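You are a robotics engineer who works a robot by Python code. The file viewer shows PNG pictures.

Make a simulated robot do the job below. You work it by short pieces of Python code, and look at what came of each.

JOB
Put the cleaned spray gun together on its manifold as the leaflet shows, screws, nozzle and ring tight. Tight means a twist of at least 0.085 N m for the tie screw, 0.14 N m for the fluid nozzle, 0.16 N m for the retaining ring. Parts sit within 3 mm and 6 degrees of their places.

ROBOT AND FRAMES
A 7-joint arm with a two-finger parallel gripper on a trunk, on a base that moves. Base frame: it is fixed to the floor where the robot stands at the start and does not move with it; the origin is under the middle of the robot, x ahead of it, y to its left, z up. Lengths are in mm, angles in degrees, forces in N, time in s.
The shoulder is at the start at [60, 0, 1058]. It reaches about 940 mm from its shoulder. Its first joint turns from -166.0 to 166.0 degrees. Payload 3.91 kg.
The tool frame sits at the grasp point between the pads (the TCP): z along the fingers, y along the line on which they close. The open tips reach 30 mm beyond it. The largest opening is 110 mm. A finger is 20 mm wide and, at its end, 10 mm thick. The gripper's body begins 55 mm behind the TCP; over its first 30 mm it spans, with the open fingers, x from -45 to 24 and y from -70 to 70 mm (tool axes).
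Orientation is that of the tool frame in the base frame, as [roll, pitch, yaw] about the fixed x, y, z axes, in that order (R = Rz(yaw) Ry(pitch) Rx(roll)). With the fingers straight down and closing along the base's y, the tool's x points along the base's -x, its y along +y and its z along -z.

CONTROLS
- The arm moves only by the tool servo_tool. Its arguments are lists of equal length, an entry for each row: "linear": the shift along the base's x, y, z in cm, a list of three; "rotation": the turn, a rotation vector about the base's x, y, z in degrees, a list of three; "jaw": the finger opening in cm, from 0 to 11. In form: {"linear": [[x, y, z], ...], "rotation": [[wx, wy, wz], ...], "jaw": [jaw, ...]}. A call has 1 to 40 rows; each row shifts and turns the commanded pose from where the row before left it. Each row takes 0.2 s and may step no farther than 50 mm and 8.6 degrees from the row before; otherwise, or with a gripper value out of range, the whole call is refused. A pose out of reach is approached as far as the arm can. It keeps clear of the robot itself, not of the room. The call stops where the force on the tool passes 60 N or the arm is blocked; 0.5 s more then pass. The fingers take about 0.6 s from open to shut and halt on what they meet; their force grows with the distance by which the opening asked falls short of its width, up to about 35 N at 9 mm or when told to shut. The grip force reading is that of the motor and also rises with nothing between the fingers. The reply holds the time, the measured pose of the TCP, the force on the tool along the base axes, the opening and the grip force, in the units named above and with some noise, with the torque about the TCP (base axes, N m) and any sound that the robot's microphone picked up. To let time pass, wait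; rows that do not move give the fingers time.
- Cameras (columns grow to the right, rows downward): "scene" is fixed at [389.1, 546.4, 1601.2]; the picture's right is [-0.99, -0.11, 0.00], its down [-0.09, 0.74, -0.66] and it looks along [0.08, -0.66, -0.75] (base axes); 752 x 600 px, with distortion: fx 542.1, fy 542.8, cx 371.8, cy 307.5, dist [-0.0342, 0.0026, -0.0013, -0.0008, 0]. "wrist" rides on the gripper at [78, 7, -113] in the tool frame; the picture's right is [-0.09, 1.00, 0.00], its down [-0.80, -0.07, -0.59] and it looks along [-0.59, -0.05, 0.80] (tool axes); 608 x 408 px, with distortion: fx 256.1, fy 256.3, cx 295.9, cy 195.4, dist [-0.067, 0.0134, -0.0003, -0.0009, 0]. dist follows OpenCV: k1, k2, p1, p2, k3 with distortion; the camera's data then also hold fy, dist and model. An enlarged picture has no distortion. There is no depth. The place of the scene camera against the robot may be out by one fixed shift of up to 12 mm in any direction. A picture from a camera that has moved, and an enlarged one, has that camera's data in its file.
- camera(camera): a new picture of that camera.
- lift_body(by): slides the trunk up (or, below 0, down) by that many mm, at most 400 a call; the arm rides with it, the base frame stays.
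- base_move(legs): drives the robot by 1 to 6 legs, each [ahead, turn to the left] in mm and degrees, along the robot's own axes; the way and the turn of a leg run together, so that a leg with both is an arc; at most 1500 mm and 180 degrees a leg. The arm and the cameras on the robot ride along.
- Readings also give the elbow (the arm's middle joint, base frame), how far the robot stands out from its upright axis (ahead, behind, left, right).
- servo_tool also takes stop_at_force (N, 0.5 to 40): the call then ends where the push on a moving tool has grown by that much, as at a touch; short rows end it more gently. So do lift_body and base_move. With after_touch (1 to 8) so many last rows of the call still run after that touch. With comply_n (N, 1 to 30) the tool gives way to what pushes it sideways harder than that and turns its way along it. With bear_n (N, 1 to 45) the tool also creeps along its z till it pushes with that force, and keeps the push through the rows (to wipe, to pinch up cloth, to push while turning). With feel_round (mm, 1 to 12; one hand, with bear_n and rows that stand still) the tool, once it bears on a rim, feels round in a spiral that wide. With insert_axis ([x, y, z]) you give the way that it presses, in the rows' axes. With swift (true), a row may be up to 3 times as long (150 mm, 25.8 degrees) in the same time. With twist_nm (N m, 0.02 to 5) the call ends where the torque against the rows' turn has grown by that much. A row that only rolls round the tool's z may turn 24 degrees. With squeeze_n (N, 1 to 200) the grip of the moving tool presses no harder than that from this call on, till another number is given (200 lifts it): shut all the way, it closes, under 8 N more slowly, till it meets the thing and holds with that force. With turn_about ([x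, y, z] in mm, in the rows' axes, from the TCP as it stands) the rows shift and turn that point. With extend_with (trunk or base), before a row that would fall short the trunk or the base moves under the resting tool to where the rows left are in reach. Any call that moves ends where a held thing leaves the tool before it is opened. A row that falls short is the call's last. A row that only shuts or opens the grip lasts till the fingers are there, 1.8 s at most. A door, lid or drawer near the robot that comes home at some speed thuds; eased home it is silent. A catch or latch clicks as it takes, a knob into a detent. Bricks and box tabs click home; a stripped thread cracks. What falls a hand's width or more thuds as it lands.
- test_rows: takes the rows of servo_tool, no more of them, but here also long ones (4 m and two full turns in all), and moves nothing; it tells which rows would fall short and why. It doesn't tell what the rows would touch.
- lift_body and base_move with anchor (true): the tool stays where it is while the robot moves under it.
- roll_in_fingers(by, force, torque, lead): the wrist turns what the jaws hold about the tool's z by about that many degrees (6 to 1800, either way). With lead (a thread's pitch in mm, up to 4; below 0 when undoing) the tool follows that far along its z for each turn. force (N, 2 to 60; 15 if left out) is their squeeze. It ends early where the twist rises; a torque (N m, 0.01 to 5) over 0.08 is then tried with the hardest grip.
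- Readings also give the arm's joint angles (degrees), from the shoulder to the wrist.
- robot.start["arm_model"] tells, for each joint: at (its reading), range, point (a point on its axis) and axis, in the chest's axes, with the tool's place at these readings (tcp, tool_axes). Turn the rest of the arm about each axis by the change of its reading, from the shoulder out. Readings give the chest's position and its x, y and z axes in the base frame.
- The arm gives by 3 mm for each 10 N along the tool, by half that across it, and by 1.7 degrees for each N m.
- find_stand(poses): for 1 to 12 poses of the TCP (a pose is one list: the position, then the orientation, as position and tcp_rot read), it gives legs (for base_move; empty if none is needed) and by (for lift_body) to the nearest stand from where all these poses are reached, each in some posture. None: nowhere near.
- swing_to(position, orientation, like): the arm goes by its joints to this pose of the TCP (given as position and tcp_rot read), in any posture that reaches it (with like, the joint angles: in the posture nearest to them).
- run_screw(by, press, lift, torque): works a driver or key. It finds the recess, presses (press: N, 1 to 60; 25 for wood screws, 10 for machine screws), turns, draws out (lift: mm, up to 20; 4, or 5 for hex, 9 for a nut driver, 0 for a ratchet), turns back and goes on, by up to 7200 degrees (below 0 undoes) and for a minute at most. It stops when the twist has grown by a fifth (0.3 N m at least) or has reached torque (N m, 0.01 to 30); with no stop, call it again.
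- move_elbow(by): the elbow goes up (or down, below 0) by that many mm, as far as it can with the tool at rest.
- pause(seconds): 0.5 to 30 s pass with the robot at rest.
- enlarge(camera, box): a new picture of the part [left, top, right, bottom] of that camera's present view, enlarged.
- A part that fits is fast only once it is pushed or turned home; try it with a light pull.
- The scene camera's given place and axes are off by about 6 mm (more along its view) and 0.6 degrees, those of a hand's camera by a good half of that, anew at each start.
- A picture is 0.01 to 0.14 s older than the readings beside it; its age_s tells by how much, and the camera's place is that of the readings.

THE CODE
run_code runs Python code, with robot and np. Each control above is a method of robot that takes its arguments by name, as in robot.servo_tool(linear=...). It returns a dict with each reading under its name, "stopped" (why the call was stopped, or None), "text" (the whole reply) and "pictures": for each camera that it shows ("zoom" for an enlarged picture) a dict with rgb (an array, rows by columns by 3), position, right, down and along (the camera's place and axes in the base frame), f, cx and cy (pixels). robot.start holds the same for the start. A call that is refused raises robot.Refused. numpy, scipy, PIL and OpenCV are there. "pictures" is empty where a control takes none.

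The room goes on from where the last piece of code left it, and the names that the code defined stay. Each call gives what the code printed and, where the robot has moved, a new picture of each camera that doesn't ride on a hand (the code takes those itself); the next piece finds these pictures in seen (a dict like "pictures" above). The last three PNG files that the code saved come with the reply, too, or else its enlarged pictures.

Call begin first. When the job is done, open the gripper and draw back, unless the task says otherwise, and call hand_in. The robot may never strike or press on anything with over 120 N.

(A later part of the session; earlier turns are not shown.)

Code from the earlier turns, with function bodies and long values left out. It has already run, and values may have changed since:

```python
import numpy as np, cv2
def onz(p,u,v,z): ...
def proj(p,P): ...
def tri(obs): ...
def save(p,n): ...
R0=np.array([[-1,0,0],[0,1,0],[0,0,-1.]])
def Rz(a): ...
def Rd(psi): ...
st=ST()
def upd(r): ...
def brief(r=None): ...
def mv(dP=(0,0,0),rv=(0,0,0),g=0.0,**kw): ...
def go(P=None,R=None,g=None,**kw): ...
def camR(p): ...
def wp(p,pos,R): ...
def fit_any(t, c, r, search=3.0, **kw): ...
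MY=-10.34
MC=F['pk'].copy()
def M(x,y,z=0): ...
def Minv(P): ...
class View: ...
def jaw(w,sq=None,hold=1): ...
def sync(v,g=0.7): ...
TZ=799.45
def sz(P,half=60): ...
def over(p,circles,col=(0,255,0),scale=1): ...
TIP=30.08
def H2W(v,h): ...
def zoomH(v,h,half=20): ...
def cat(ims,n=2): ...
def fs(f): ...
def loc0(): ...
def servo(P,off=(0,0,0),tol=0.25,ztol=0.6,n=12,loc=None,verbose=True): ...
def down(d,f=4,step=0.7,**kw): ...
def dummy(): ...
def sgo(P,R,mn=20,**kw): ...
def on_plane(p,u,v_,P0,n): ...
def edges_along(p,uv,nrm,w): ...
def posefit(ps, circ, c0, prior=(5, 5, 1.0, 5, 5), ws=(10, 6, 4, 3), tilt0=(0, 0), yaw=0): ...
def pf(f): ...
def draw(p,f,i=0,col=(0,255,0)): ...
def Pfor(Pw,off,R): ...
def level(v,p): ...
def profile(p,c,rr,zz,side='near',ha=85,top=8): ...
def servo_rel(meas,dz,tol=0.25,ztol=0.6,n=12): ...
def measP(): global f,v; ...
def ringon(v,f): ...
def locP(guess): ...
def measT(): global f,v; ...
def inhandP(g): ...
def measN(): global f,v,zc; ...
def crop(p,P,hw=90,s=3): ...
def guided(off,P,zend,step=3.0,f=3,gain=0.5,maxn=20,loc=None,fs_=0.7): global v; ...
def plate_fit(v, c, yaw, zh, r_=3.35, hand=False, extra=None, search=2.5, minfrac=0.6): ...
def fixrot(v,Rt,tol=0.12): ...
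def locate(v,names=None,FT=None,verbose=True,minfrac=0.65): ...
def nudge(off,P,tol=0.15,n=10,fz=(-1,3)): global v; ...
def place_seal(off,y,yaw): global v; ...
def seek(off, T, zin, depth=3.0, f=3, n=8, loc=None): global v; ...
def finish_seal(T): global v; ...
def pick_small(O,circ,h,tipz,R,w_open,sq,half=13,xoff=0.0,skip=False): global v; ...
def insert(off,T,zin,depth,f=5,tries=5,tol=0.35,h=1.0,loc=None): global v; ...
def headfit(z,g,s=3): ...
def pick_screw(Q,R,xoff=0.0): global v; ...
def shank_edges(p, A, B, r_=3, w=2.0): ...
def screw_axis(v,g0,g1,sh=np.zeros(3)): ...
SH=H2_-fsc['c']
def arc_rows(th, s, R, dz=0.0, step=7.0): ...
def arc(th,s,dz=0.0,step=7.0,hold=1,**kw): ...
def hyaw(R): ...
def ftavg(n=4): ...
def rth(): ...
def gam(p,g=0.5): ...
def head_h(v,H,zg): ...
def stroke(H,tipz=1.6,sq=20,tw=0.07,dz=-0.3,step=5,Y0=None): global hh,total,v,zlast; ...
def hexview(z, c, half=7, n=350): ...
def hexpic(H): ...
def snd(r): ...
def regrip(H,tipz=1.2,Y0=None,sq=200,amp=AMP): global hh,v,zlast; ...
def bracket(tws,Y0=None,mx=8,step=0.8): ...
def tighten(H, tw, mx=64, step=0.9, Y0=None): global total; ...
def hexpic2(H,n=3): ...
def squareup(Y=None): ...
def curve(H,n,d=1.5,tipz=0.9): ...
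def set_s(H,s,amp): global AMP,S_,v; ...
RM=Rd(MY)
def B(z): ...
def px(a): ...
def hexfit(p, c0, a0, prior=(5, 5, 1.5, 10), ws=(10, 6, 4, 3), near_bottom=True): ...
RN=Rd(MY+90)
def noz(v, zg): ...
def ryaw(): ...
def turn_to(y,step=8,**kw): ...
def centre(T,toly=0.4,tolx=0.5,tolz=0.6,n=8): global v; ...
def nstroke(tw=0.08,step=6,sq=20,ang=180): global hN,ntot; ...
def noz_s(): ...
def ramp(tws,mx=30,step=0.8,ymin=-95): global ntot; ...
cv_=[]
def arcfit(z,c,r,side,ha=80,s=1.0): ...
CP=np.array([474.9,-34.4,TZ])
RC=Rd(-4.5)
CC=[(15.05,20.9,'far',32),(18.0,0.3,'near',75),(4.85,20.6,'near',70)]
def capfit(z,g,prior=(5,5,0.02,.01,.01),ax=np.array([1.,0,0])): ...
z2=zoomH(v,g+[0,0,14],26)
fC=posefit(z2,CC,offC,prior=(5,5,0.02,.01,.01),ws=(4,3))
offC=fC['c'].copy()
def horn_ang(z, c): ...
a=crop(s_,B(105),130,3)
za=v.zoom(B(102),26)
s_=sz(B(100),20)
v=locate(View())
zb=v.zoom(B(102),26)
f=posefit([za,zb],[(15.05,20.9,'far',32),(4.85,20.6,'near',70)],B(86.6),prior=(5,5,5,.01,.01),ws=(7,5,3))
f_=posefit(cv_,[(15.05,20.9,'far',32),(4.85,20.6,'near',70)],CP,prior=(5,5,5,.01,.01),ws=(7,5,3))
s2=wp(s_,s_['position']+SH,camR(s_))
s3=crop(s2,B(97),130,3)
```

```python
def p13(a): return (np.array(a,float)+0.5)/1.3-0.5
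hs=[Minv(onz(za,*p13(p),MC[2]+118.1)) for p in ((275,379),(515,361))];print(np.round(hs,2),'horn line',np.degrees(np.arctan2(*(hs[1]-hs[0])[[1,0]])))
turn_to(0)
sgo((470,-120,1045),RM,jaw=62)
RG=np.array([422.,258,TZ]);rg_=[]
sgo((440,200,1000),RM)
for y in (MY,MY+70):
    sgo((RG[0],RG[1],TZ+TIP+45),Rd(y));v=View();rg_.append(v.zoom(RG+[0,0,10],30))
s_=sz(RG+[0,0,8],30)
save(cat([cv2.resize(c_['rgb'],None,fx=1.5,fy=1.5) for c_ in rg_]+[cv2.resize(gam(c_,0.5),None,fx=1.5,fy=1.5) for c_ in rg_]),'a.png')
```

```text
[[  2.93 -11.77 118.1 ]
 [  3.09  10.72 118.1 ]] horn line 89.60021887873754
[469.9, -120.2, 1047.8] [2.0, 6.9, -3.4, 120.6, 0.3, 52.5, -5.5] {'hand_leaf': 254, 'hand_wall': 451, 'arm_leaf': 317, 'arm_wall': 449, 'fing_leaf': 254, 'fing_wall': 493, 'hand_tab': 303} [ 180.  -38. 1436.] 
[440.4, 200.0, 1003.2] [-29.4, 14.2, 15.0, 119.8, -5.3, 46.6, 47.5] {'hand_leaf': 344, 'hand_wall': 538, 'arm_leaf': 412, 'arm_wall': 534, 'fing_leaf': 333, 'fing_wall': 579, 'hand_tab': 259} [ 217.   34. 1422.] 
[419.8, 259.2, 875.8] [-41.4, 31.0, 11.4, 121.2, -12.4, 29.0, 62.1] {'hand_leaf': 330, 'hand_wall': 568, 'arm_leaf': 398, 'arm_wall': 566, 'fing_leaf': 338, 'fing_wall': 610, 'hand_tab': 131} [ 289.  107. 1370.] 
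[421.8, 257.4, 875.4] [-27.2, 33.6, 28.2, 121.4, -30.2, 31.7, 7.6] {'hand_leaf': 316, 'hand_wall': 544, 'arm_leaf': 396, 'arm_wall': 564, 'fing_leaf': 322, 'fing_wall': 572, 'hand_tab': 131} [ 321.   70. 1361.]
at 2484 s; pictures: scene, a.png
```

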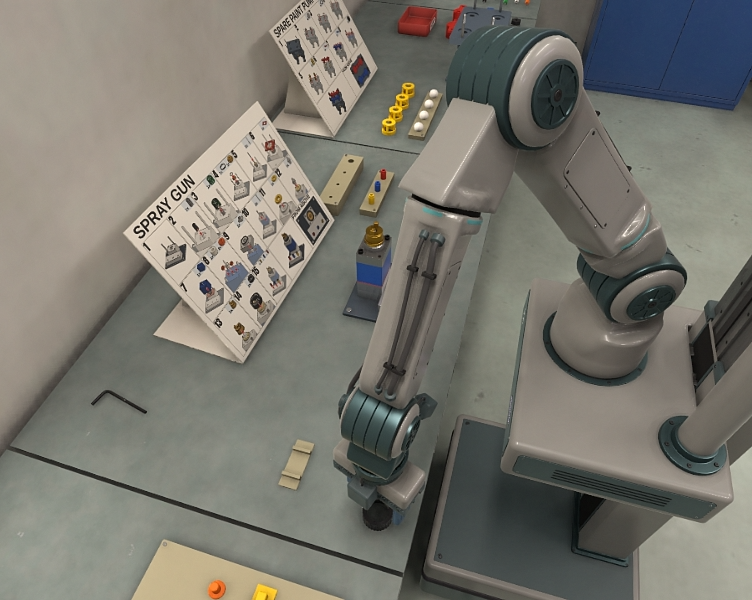

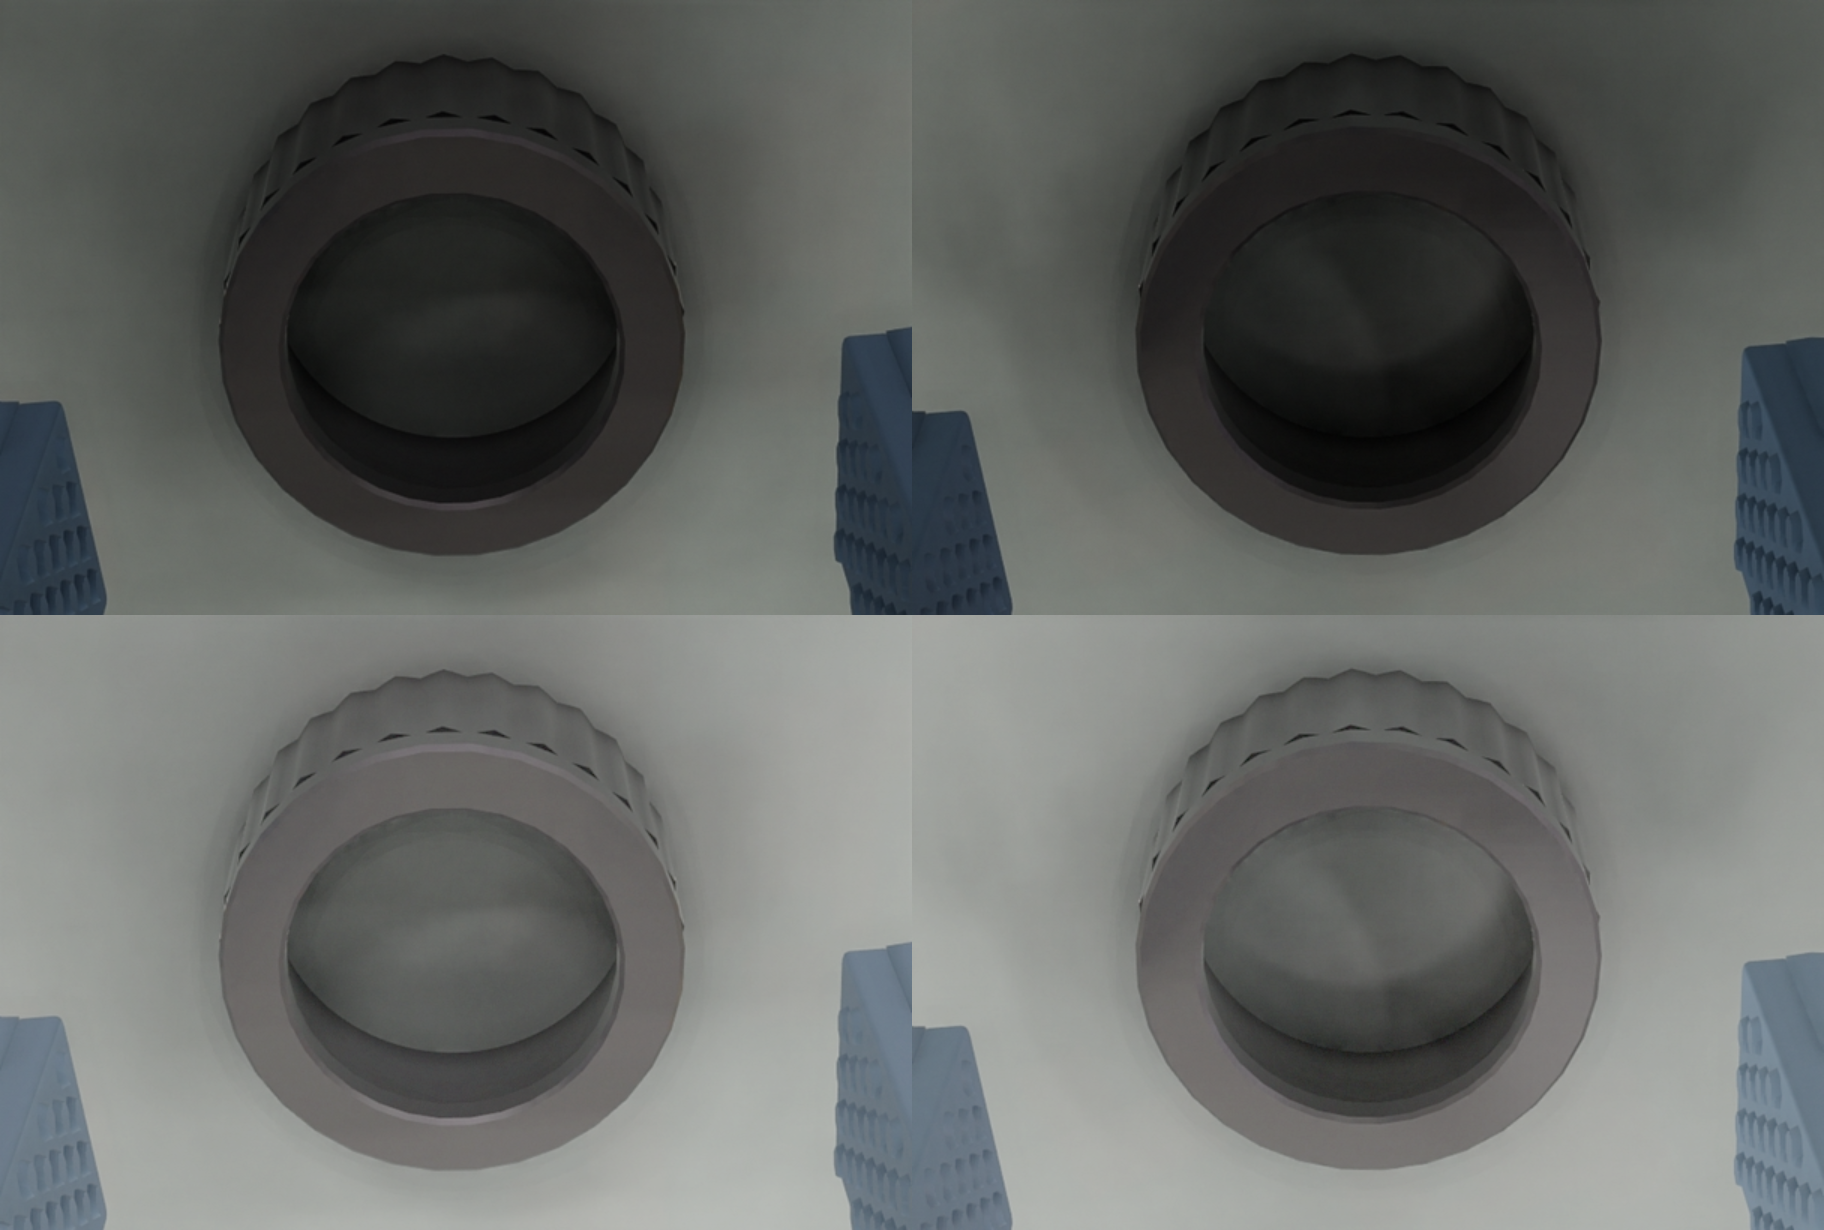

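```python
O=[];I_=[];Bt=[]
for z in rg_:
    # rough start from the picture
    A=onz(z,*px((220 if z is rg_[0] else 1136-912,345)),TZ+18);Bb=onz(z,*px((686 if z is rg_[0] else 1602-912,335)),TZ+18);c=(A+Bb)/2;print(c.round(2),np.linalg.norm(A-Bb)/2)
    fo=arcfit(z,c,np.linalg.norm(A-Bb)/2,'far',85,s=1.5);fi=arcfit(z,fo['c'],16.0,'near',80,s=1.0);print(' outer',fs(fo),' inner',fs(fi));O.append(fo);I_.append(fi)
for F_ in (O,I_):
    X,res=tri([(z,*proj(z,f['c'])[0]) for z,f in zip(rg_,F_)]);print(X.round(2),res,X[2]-TZ)
for z in rg_:
    print('bottom inner',fs(arcfit(z,[X[0],X[1],TZ],19.0,'far',50,s=1.5)))
dummy()
```

```text
[421.3  257.93 817.45] 22.308159547392883
 outer c=[422.96 257.36 817.45] r=22.35 frac=1.0 sd=0.032  inner c=[422.89 257.6  817.45] r=16.24 frac=0.93 sd=0.087
[421.59 257.53 817.45] 22.31204554398237
 outer c=[422.58 258.83 817.45] r=22.32 frac=1.0 sd=0.033  inner c=[422.75 259.06 817.45] r=16.66 frac=0.7 sd=0.07
[421.77 257.73 820.16] [0.07, 0.07] 20.709565752698722
[421.88 257.97 820.  ] [0.18, 0.18] 20.546880648620572
bottom inner c=[422.23 257.58 799.45] r=19.04 frac=1.0 sd=0.016
bottom inner c=[422.1  258.16 799.45] r=19.05 frac=0.98 sd=0.038
at 2484 s; pictures: a.png
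```

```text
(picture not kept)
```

```python
RGC=[(22.05,20.1,'far',85),(16.0,20.2,'near',75),(19.04,0.3,'far',45)]
RG=np.array([421.9,257.8,TZ])
sgo((RG[0],RG[1],TZ+TIP+40),RM,jaw=58)
go((RG[0],RG[1],TZ+TIP+22),RM,step=6)
v=View();z=v.zoom(RG+[0,0,12],30);f=posefit(z,RGC,RG,prior=(5,5,0.1,.01,.01),ws=(12,8,5,3));print(pf(f))
e=f['c']-H2W(v,(0,-0.1,0));mv((e[0],e[1],-14),hold=2,step=3,stop_at_force=3)
r=down(12,2.2,step=0.8)
assert r['stopped']
g=np.array([0,0,-TIP]);v=View();z0=zoomH(v,g+[0,0,12],30);f0=posefit(z0,RGC,g,prior=(5,5,0.05,.01,.01),ws=(12,8,5,3));f0b=posefit(z0,RGC,f0['c'],prior=(5,5,5,.01,.01),ws=(5,3));print('touch',pf(f0),pf(f0b))
zb_=f0b['c'][2]-f0['c'][2]
mv((0,0,9.3),hold=2,step=2);g=np.array([f0['c'][0],f0['c'][1],-TIP-9.0])
for i in range(8):
    v=View();z=zoomH(v,g+[0,0,12],30);f=posefit(z,RGC,g,prior=(5,5,3,.01,.01),ws=(12,8,5,3));e=f['c']-[0,-0.1,0];e[2]=0;print(pf(f));g=f['c']
    if abs(e[1])<0.35 and abs(e[0])<0.6: break
    mv(0.55*(v.R@R0.T@e),hold=2,stop_at_force=4)
jaw(49);jaw(0,sq=20,hold=4);brief()
mv((0,0,25),step=4,hold=2)
v=View();z2=zoomH(v,g+[0,0,12],30);fR=posefit(z2,RGC,g,prior=(5,5,3,5,5),ws=(8,5,3));print('held',pf(fR))
save(cat([gam(draw(z0,f0)),gam(draw(z,f)),gam(draw(z2,fR))]),'a.png')
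```

```text
[421.8, 258.0, 870.1] [-42.9, 31.6, 9.5, 121.3, -11.3, 27.9, 61.0] {'hand_leaf': 326, 'hand_wall': 566, 'arm_leaf': 395, 'arm_wall': 565, 'fing_leaf': 336, 'fing_wall': 608, 'hand_tab': 125} [ 289.  113. 1367.] 
c=[421.03 257.69 800.42] tilt=[-0. -0.] frac=0.86 sd=0.47
down 12 -> [423.4, 257.6, 830.8] F [0.5, 0.4, 1.1] w 57.8 STOP stopped in row 12: the force on the tool changed by as much as was ask []
touch c=[ -0.85   0.52 -30.89] tilt=[ 0. -0.] frac=0.89 sd=0.39 c=[ -0.86   0.55 -30.88] tilt=[-0. -0.] frac=0.88 sd=0.38
c=[ -1.4    1.63 -40.1 ] tilt=[-0. -0.] frac=0.93 sd=0.45
c=[  0.02   0.9  -40.08] tilt=[-0. -0.] frac=0.93 sd=0.46
c=[  0.22  -0.21 -39.85] tilt=[-0. -0.] frac=0.95 sd=0.46
t=2497.3 P=[421.6, 258.8, 840.8] rot=[-179.6, 0.2, 169.9] F=[0.15, 0.16, -0.04] T=[0.0, -0.01, 0.02] w=43.5 g=20.5 J=[-44.3, 35.6, 7.9, 121.0, -12.1, 24.1, 61.7]  ["joints allow a turn about the tool's z of: [180.0, -280.0]"]
held c=[  0.76  -0.07 -40.2 ] tilt=[ 0.2 -0.1] frac=0.98 sd=0.26
at 2499 s; pictures: scene, a.png
```

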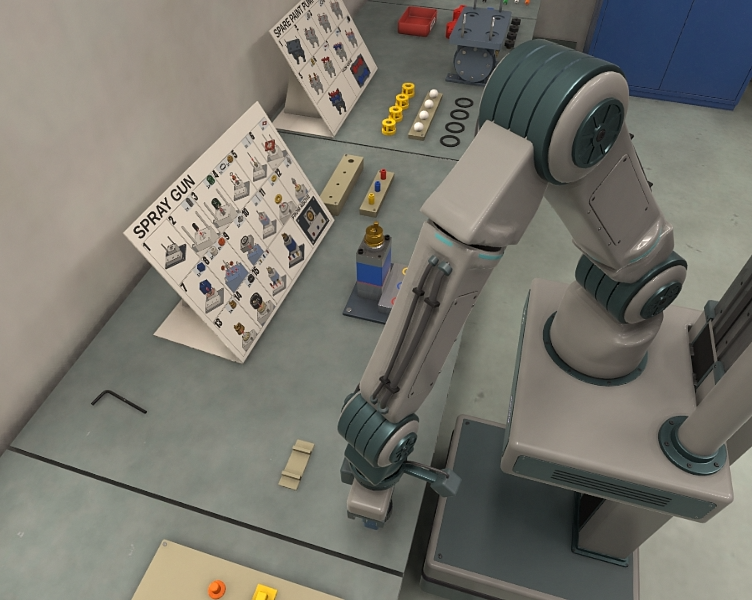

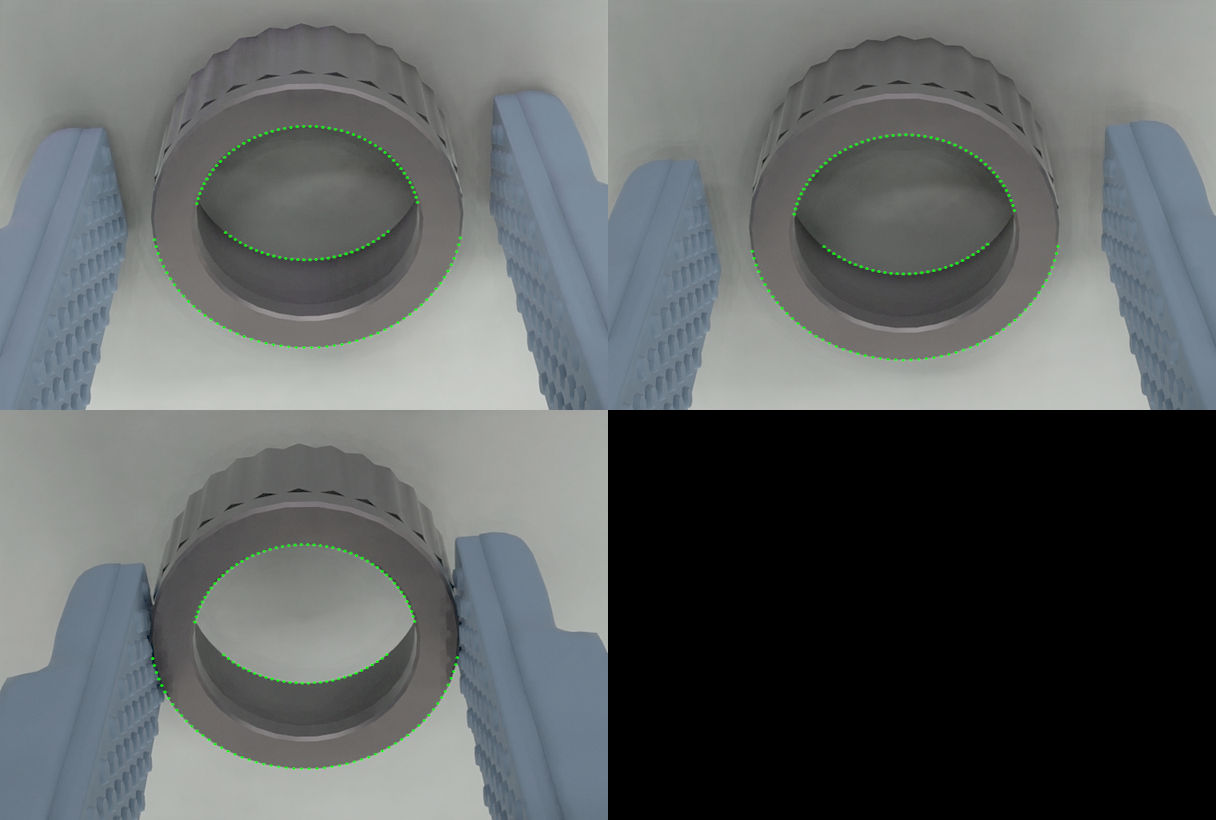

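```python
offR=np.array([0.6,-0.08,-39.9])
sgo((440,220,1000),RM)
sgo((470,-60,1050),Rd(MY+40))
sgo(Pfor(B(145),offR,RN),RN)
v=locate(View());print(fixrot(v,RN));sync(v)
v=servo(B(122),offR,tol=0.5,ztol=1.0,n=6);v=locate(View())
z2=zoomH(v,offR+[0,0,12],30);fR2=posefit(z2,RGC[:2],fR['c'],prior=(5,5,3,1,1),ws=(5,3));print('held',pf(fR2))
c=H2W(v,offR);s_=sz(c,20);s2=wp(s_,s_['position']+SH,camR(s_));s3=crop(s2,c,150,3)
fo=fit_any(s2,c+[0,0,20.1],22.05,2);print('ring top by scene',Minv(fo['c']).round(2),fs(fo),'by wrist',Minv(c+[0,0,20.1]).round(2))
save(cat([cv2.resize(gam(draw(z2,fR2),0.7),None,fx=1.4,fy=1.4),over(s3,[(c+[0,0,20.1],22.05),(c+[0,0,20.2],16.0),(B(84.1),18.5)])]),'a.png')
```

```text
[441.2, 220.2, 1002.1] [-34.2, 15.6, 12.3, 117.9, -5.0, 47.0, 49.5] {'hand_leaf': 353, 'hand_wall': 541, 'arm_leaf': 420, 'arm_wall': 537, 'fing_leaf': 344, 'fing_wall': 582, 'hand_tab': 257} [ 221.   46. 1418.] 
[472.1, -61.0, 1048.0] [-2.1, 5.6, 1.4, 122.1, -0.1, 52.0, -36.1] {'hand_leaf': 252, 'hand_wall': 449, 'arm_leaf': 325, 'arm_wall': 458, 'fing_leaf': 250, 'fing_wall': 480, 'hand_tab': 303} [ 172.  -28. 1437.] 
[475.2, -190.7, 1036.0] [13.9, 12.0, -0.8, 116.1, 0.2, 51.8, -104.8] {'hand_leaf': 219, 'hand_wall': 415, 'arm_leaf': 298, 'arm_wall': 431, 'fing_leaf': 212, 'fing_wall': 449, 'hand_tab': 291} [ 204.  -66. 1426.] 
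loc ['y', 'b', 'r', 'rc', 'rd', 'g2'] corr [-0.11 -0.51 -0.05 -0.03  0.    0.08] cost 1.0 M [  0.03  -1.68 185.87] tilt [-0.13 -0.03 90.15]
[ 0.06  0.11 -0.15]
servo [[-0.02, 0.86, -23.86], [-0.05, 0.41, -0.2]] n 6
loc ['y', 'b', 'r', 'rc', 'rd', 'g2'] corr [ 0.18 -0.49  0.21  0.01  0.07 -0.06] cost 1.3 M [  0.02  -1.14 162.15] tilt [-0.1  -0.02 89.99]
held c=[  0.78  -0.05 -40.15] tilt=[0.2 0. ] frac=0.82 sd=0.29
ring top by scene [  0.54  -1.08 142.35] c=[ 475.95 -191.23  991.67] r=22.22 frac=0.68 sd=0.07 by wrist [  0.16  -0.57 142.35]
at 2508 s; pictures: scene, a.png
```

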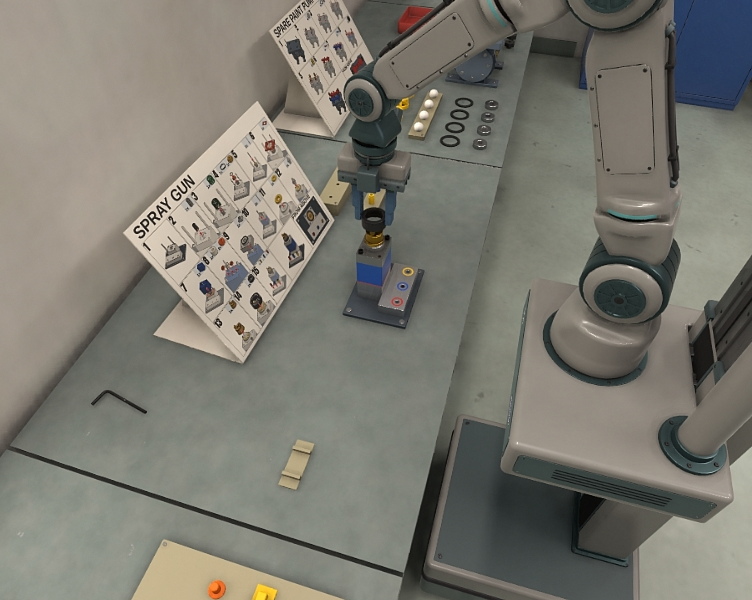

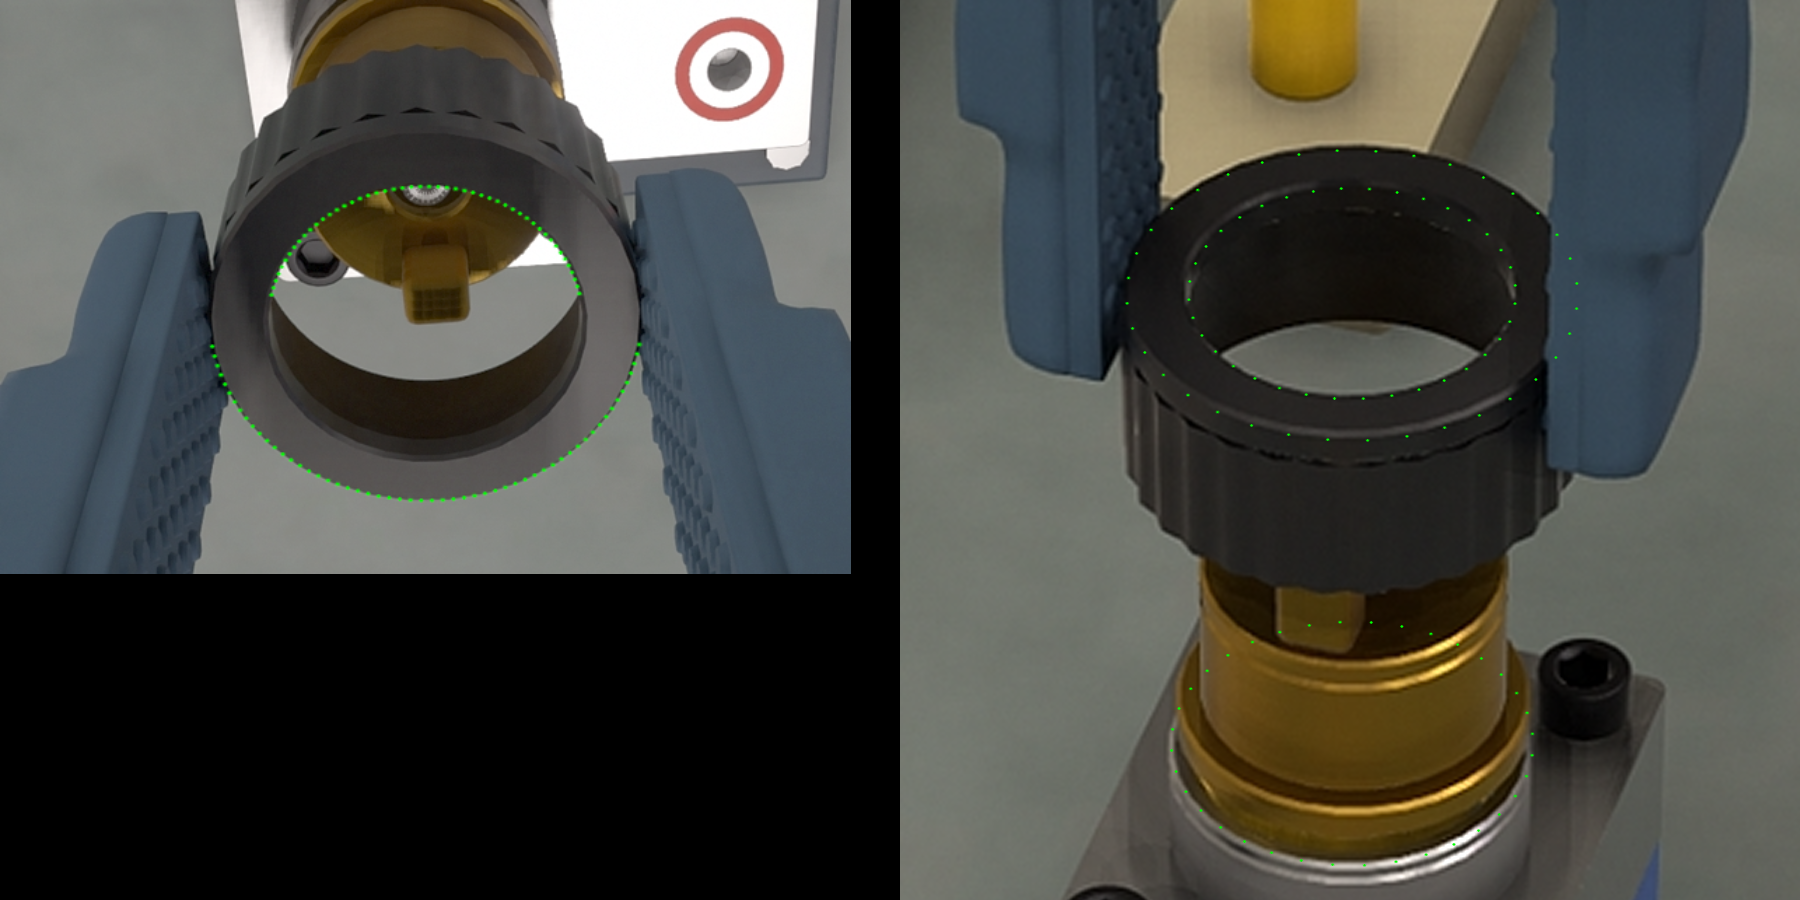

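```python
e,r=guided(offR,M(-0.15,-0.3,72.1),31,step=6,f=2.5,gain=0.5,fs_=1.0)
def creep(off,T,zmin,n=30,lat_ok=0.6,dstep=2.0,fz=2.5,T2=None,z2=None):
    global v
    for k in range(n):
        v=loc0();e=H2W(v,off)-T
        if T2 is not None and e[2]<z2: e=H2W(v,off)-T2
        F=np.array(upd(robot.pause(seconds=0.6))['mean force']);lat=np.linalg.norm(e[:2]);print(e.round(2),F)
        if e[2]<zmin or (F[2]>fz and lat<0.45): break
        dz=0.4 if F[2]>fz else (-dstep if lat<lat_ok else (-0.5 if lat<lat_ok+0.3 and F[2]<1 else 0))
        r=mv((-0.45*e[0],-0.45*e[1],dz),step=0.5,hold=2,stop_at_force=4)
        if snd(r): print(snd(r))
    return e,F
if r is None: e,F=creep(offR,M(-0.15,-0.3,72.1),0.5,n=36,T2=B(72.1),z2=15)
s_=sz(B(95),20);save(cat([crop(s_,B(95),140,3),gam(v.zoom(B(98),32),0.7)]),'a.png');brief()
```

```text
[ 0.26 -0.32 50.14] -> [0.03, 0.35, -0.03]  
  [ 0.49  0.89 42.53] -> [-0.46, 0.11, -0.05]  
  [-0.09  0.45 36.68] -> [0.15, 0.41, 0.1]  
at [ 0.28 -0.56 31.29]
[ 0.27 -0.56 31.29] [-0.18  0.09 -0.3 ]
[-0.67 -0.66 30.2 ] [ 0.31  0.11 -0.19]
[-0.65  0.39 31.18] [-0.06  0.19 -0.27]
[ 0.69 -0.62 29.63] [-0.21 -0.05 -0.4 ]
[ 0.6  -0.5  29.66] [-0.16 -0.03 -0.08]
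[-0.4   0.86 30.07] [-0.06  0.19 -0.21]
[-0.39  0.85 30.14] [-0.19 -0.01  0.15]
[-0.16 -0.13 29.87] [ 0.39  0.15 -0.26]
[-0.2   0.44 28.46] [ 0.09  0.08 -0.28]
[ 1.09 -0.3  25.95] [0.18 0.08 0.15]
[-0.1   0.61 26.02] [ 0.05 -0.19  0.26]
[ 0.12 -0.49 25.83] [ 0.07 -0.08 -0.45]
[ 0.05  0.76 22.87] [-0.08 -0.29  0.26]
[ 0.26 -0.29 22.72] [0.4  0.16 0.09]
[-0.66 -0.28 20.4 ] [-0.26 -0.18 -0.25]
[-0.07  0.76 20.39] [0.04 0.   0.22]
[-0.1   0.73 20.38] [-0.03  0.02 -0.16]
[ 0.08 -0.22 20.22] [ 0.36 -0.4  -0.42]
[-0.58 -0.99 17.32] [ 0.14  0.34 -0.43]
[ 0.3  -1.17 17.25] [ 0.1   0.5  -0.08]
[ 0.15 -1.17 17.31] [ 0.05  0.1  -0.25]
[ 0.08 -0.08 17.12] [-0.06 -0.26 -0.35]
[-0.83  0.84 15.8 ] [-0.01  0.11 -0.46]
[ 0.19  0.93 15.78] [ 0.33  0.19 -0.07]
[ 0.34 -0.03 15.63] [ 0.12  0.25 -0.21]
[ 0.18 -0.05 14.5 ] [ 0.24 -0.13 -0.43]
[ 1.2  -0.92 11.9 ] [-0.58  0.33 -0.13]
[ 0.24  0.1  11.7 ] [-0.1  -0.28 -0.21]
[-0.18  0.16 10.23] [ 0.17  0.13 -0.34]
[-0.47  0.13  8.28] [ 0.43 -0.39 -0.28]
[-0.06  0.09  7.48] [-0.13  0.05  0.02]
[-0.03  0.13  7.47] [0.18 2.77 0.04]
[0.04 0.1  7.4 ] [1.74 0.77 2.67]
t=2572.1 P=[475.5, -190.2, 969.4] rot=[179.9, 0.4, -100.4] F=[1.74, 0.77, 2.67] T=[0.06, -0.06, -0.04] w=43.5 g=19.5 J=[14.6, 18.3, -0.2, 120.2, 0.7, 41.6, -105.0]
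at 2572 s; pictures: scene, a.png
```

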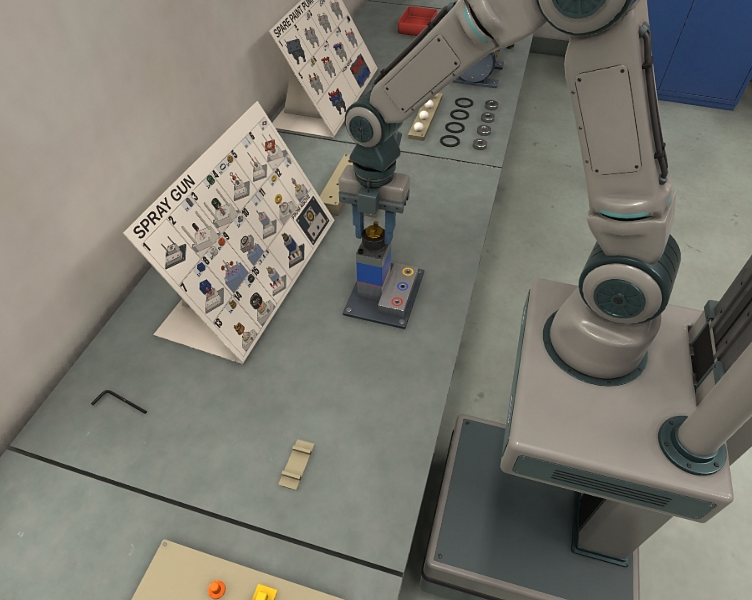

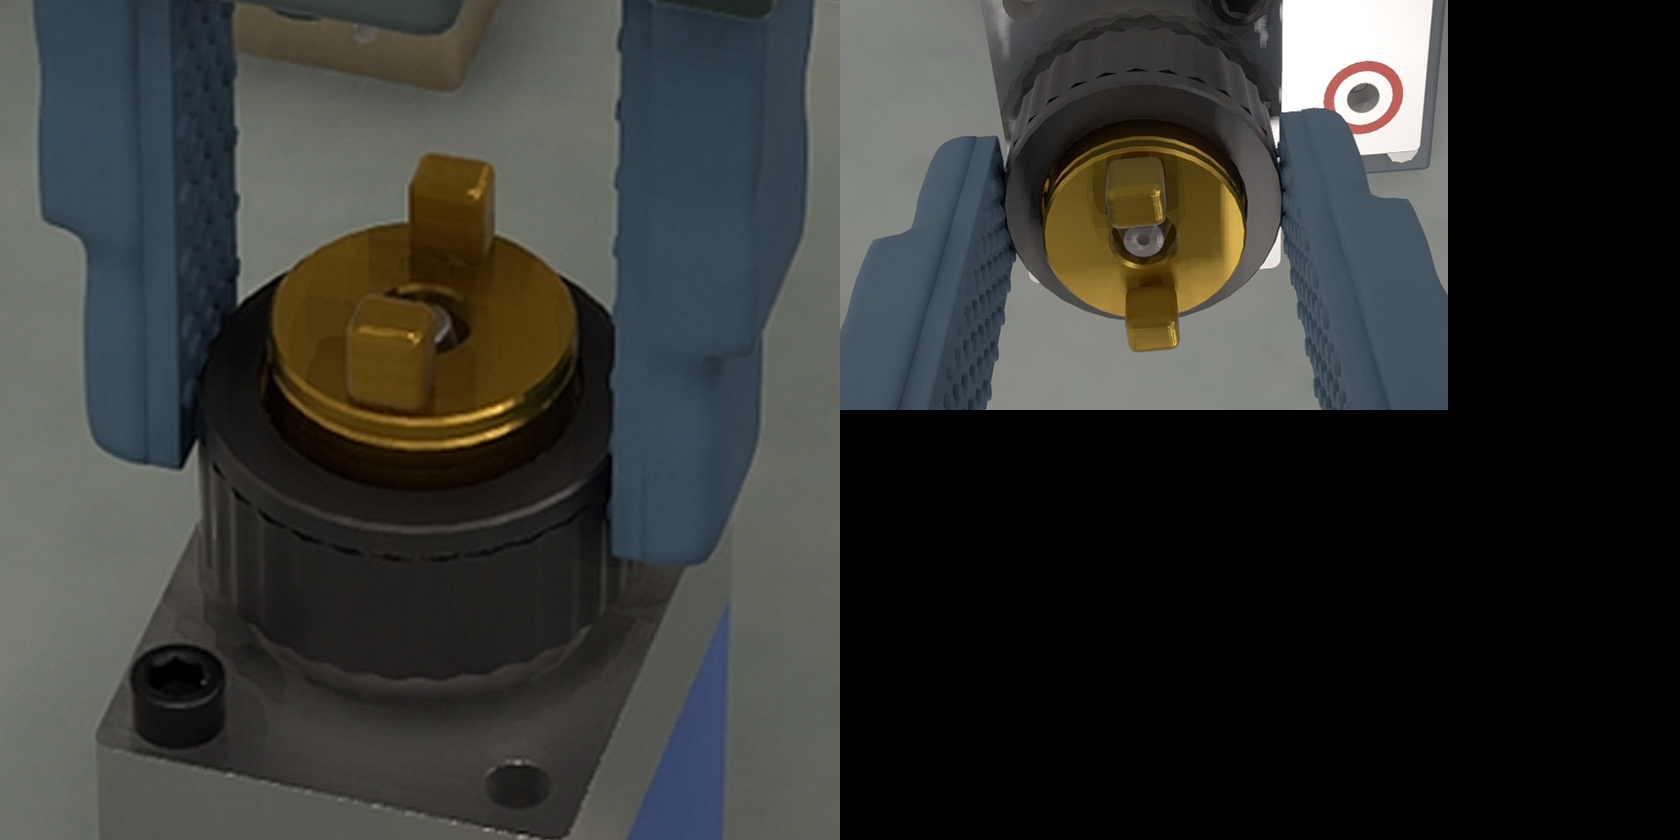

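```python
def hornview(v,n=400,half=20):
    z=v.zoom(B(114),20);g=np.linspace(-half,half,n);X,Y=np.meshgrid(g,-g)
    P=np.array([M(0,0,118.0)])+np.c_[X.ravel(),Y.ravel(),np.zeros(X.size)]@Rz(MY).T;uv=proj(z,P).astype(np.float32)
    im=gam(cv2.remap(z['rgb'],uv[:,0].reshape(n,n),uv[:,1].reshape(n,n),cv2.INTER_CUBIC),0.7).copy()
    s=n/2/half
    for sy in (-1,1):
        cv2.rectangle(im,(int(n/2-3.5*s),int(n/2-(sy*11.2-0.17+3.3)*s)),(int(n/2+3.5*s),int(n/2-(sy*11.2-0.17-3.3)*s)),(0,255,0),1)
    return im
v=loc0();ims=[hornview(v)];rtot=0
for k in range(3):
    r=arc(-60,0.6,dz=-0.2,step=5,twist_nm=0.1,hold=3);v=loc0();e=H2W(v,offR)-B(72.1);rtot+=60
    print(round(ryaw()),e.round(2),v.n,r.get('mean force',r['force']),r['ft_torque'],r['stopped'] or '',snd(r));ims.append(hornview(v))
    if r['stopped']: break
s_=sz(B(95),20);save(cat(ims+[cv2.resize(crop(s_,B(95),140,3)['rgb'],(400,400))],3),'a.png')
```

```text
30 [-0.01 -0.02  7.13] 4 [0.24, 0.36, 2.41] [0.01, -0.01, 0.04]  
-30 [0.09 0.07 6.98] 5 [0.25, 0.67, 5.68] [-0.01, 0.01, 0.01]  
-90 [ 0.11 -0.02  6.86] 6 [-0.28, 2.9, 5.68] [0.07, -0.04, 0.03]
at 2581 s; pictures: scene, a.png
```

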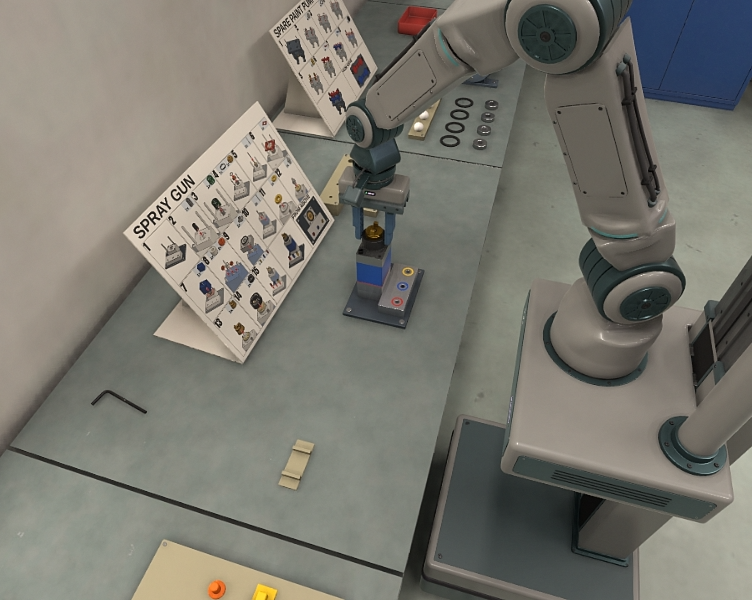

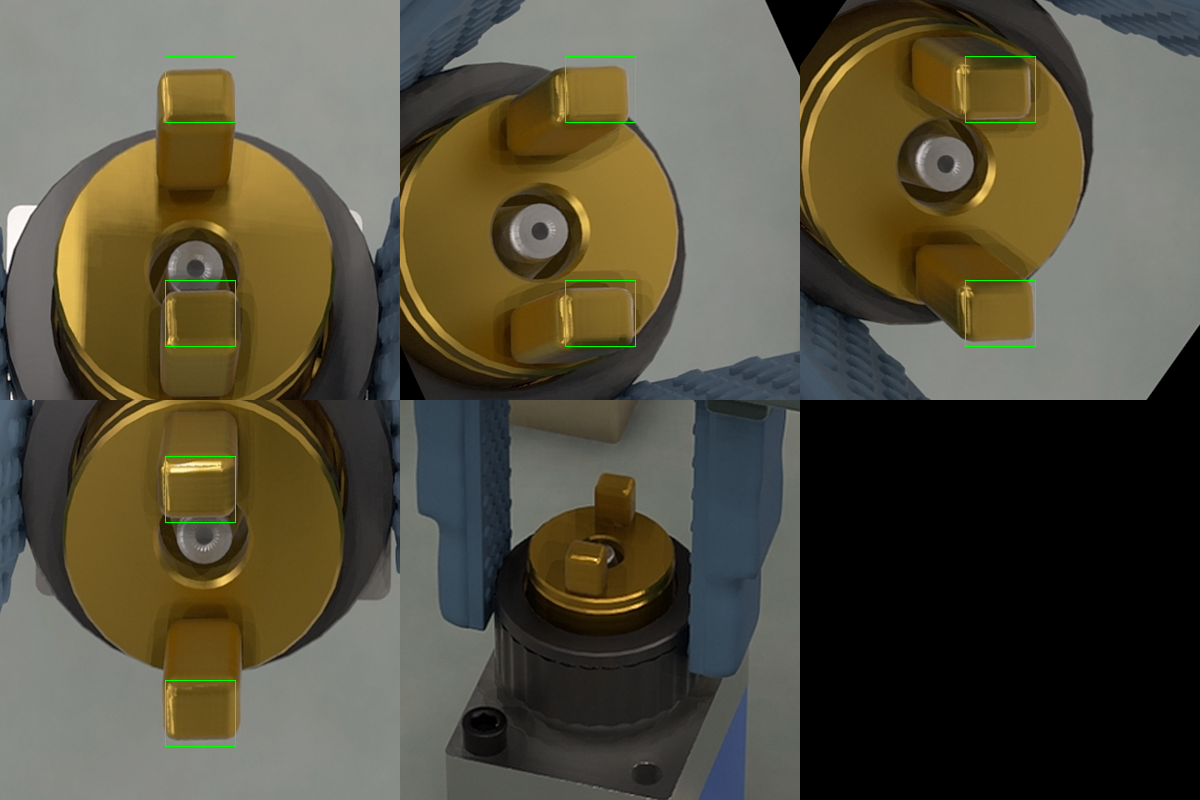

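```python
def ring_h(v,hexp):
    g=B(72.1+hexp);z=v.zoom(g+[0,0,14],30);f=posefit(z,[(22.05,20.1,'near',40),(22.05,20.1,'far',85)][1:],g,prior=(.02,.02,3,.01,.01),ws=(5,3));return f['c'][2]-B(72.1)[2]
def ring_s(hexp):
    s_=sz(B(95),20);s2=wp(s_,s_['position']+SH,camR(s_));return s2
def rstroke(tw=0.1,step=6,sq=20,ang=180):
    global rtot,hv
    jaw(52,sq=200,hold=2)
    turn_to(90)
    hexp=max(1.0,7.4-rtot/360)
    eh=centre(B(72.1+hexp+9.8),toly=0.5,tolx=0.6,tolz=0.8,n=6);hv=hornview(v);s2=ring_s(hexp)
    fo=fit_any(s2,B(72.1+hexp+20.1),22.05,1.5);hs=np.nan
    if fo:
        o=s2['position'];d=fo['c']-o;g=B(0);t=((g-o)[:2]@d[:2])/(d[:2]@d[:2]);hs=(o+t*d)[2]-B(92.2)[2]
    jaw(0,sq=sq,hold=3);w_=st.r['width'];y0=ryaw()
    r=arc(-ang,0,dz=-ang/360,step=step,twist_nm=tw,hold=2);d=y0-ryaw()
    print('tot %.0f exp %.2f scene %.2f'%(rtot,hexp,hs),eh.round(1),'w',w_,'F',r.get('mean force',r['force']),'T',r['ft_torque'][2],'turn %.0f'%d,r['stopped'] or '',snd(r));rtot+=d
    return r['stopped']
ims=[]
for k in range(6):
    stop=rstroke();ims.append(hv)
    if stop: break
v=loc0();ims.append(hornview(v));s_=sz(B(95),20);save(cat(ims+[cv2.resize(crop(s_,B(95),140,3)['rgb'],(400,400))],4),'a.png');brief()
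```

```text
tot 180 exp 6.90 scene 6.54 [0.1 0.2 0.2] w 43.4 F [-1.37, 0.56, -3.26] T 0.0 turn 180  
tot 360 exp 6.40 scene 5.80 [-0.5  0.1 -0.7] w 43.3 F [-0.58, -0.03, -0.29] T -0.02 turn 180  
tot 540 exp 5.90 scene 5.04 [ 0.1 -0.5  0.6] w 43.0 F [-1.27, 0.19, -0.04] T -0.01 turn 180  
tot 720 exp 5.40 scene 4.27 [-0.2  0.1  0.5] w 43.1 F [-3.43, 0.57, 0.25] T 0.06 turn 180  
tot 900 exp 4.90 scene 3.53 [-0.5 -0.   0.1] w 43.0 F [-0.1, -0.9, 0.6] T -0.14 turn 165 stopped in row 29: the torque grew by the amount asked; the commanded pose is now the measured one 
t=2659.6 P=[476.0, -190.1, 964.8] rot=[179.7, 0.5, 94.8] F=[-0.1, -0.9, 0.6] T=[0.0, -0.02, -0.14] w=43.0 g=20.8 J=[-14.0, 21.3, -33.1, 120.9, 16.9, 41.7, 45.0] STOP:stopped in row 29: the torque grew by the amount asked; the commanded pose is now the measured one ["joints allow a turn about the tool's z of: [170.0, -290.0]", 'stopped in row 29: the torque grew by the amount asked; the commanded pose is now the measured one']
at 2660 s; pictures: scene, a.png
```

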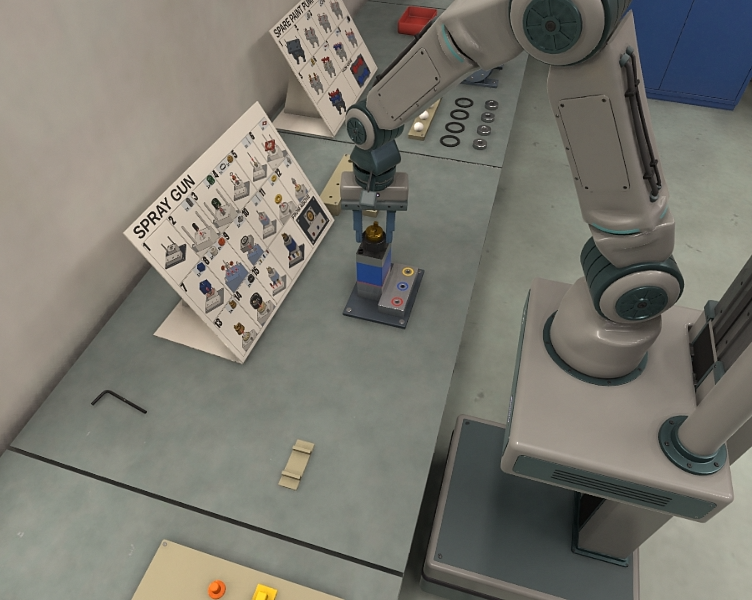

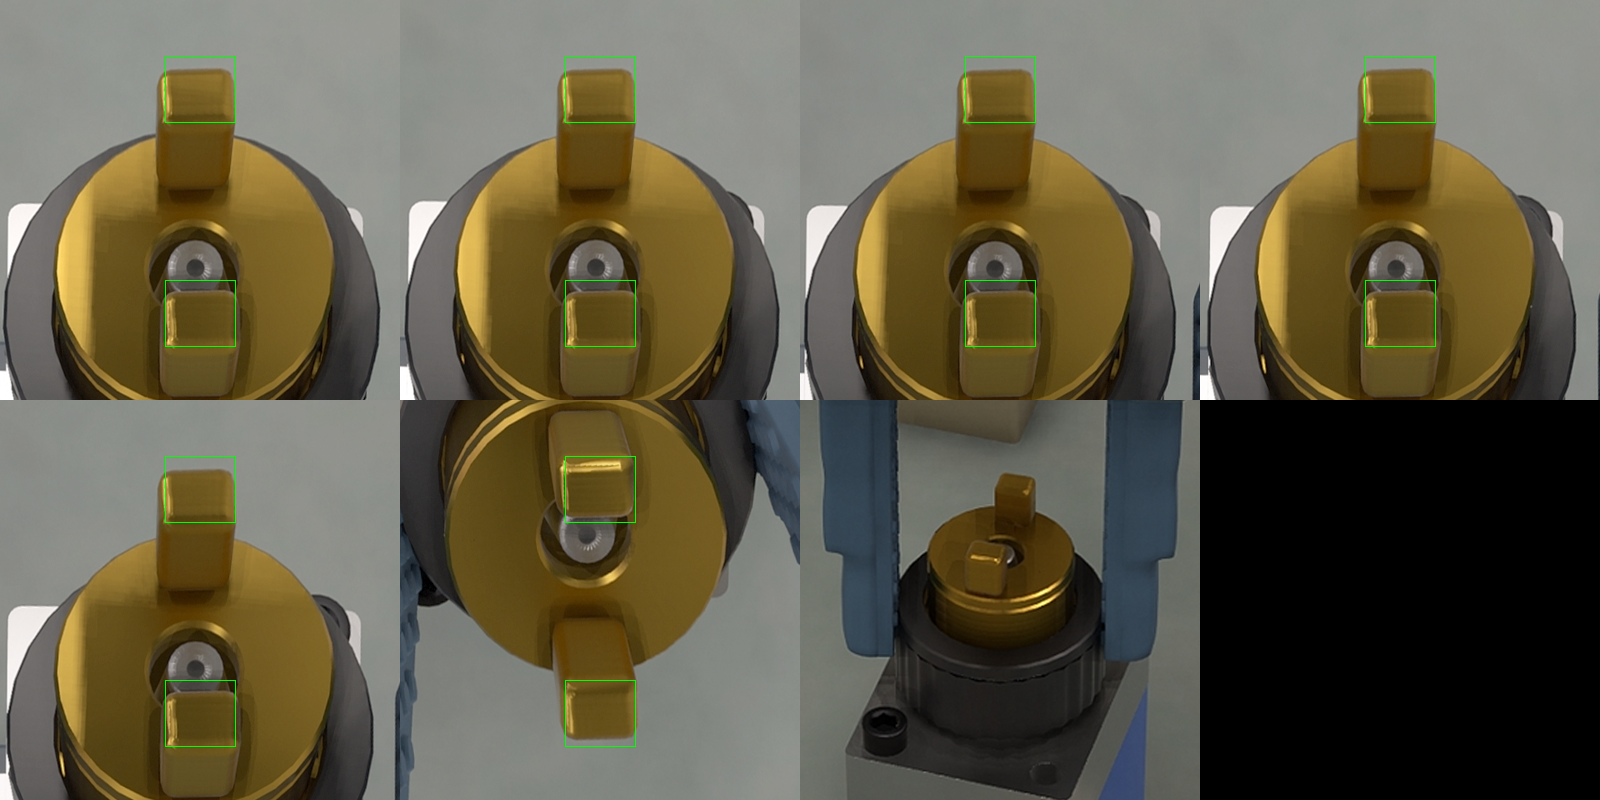

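```python
st.C=st.P.copy()
jaw(52,sq=200,hold=2);turn_to(90);v=loc0();print(fixrot(v,RN))
eh=centre(B(72.1+2.8+9.0),toly=0.4,tolx=0.5,tolz=0.8,n=8);print(eh.round(2));ims=[hornview(v)]
jaw(0,sq=200,hold=3);brief();TT=[]
for j in range(45):
    r=arc(-1.5,0,step=1.5,hold=0);rtot+=1.5;TT.append(r['ft_torque'][2])
    if snd(r): print(snd(r));break
    if len(TT)>=4 and np.mean(TT[-4:])>0.225: break
print(TT,rtot,ryaw(),r['width'],r['force'])
print([upd(robot.pause(seconds=0.5))['ft_torque'][2] for i in range(6)])
v=loc0();ims.append(hornview(v));s_=sz(B(95),20);save(cat(ims+[cv2.resize(crop(s_,B(95),140,3)['rgb'],(400,400))],3),'a.png')
```

```text
[-0.65 -0.2   0.07]
[-0.6   0.49  0.09]
t=2672.3 P=[476.5, -189.2, 963.3] rot=[179.9, 0.3, -100.1] F=[0.07, -0.02, 0.15] T=[0.03, -0.03, 0.0] w=43.9 g=34.8 J=[17.9, 19.0, 4.1, 120.6, -1.8, 40.7, -102.8]  ["joints allow a turn about the tool's z of: [330.0, -130.0]"]
[0.18, 0.19, 0.19, 0.21, 0.24, 0.24, 0.03, 0.03, 0.0, 0.06, 0.03, 0.34, 0.31, 0.61] 1085.8026162812153 69.11908744803492 43.9 [-0.7, 2.8, 0.4]
[0.5, 0.51, 0.51, 0.41, 0.41, 0.48]
at 2682 s; pictures: scene, a.png
```

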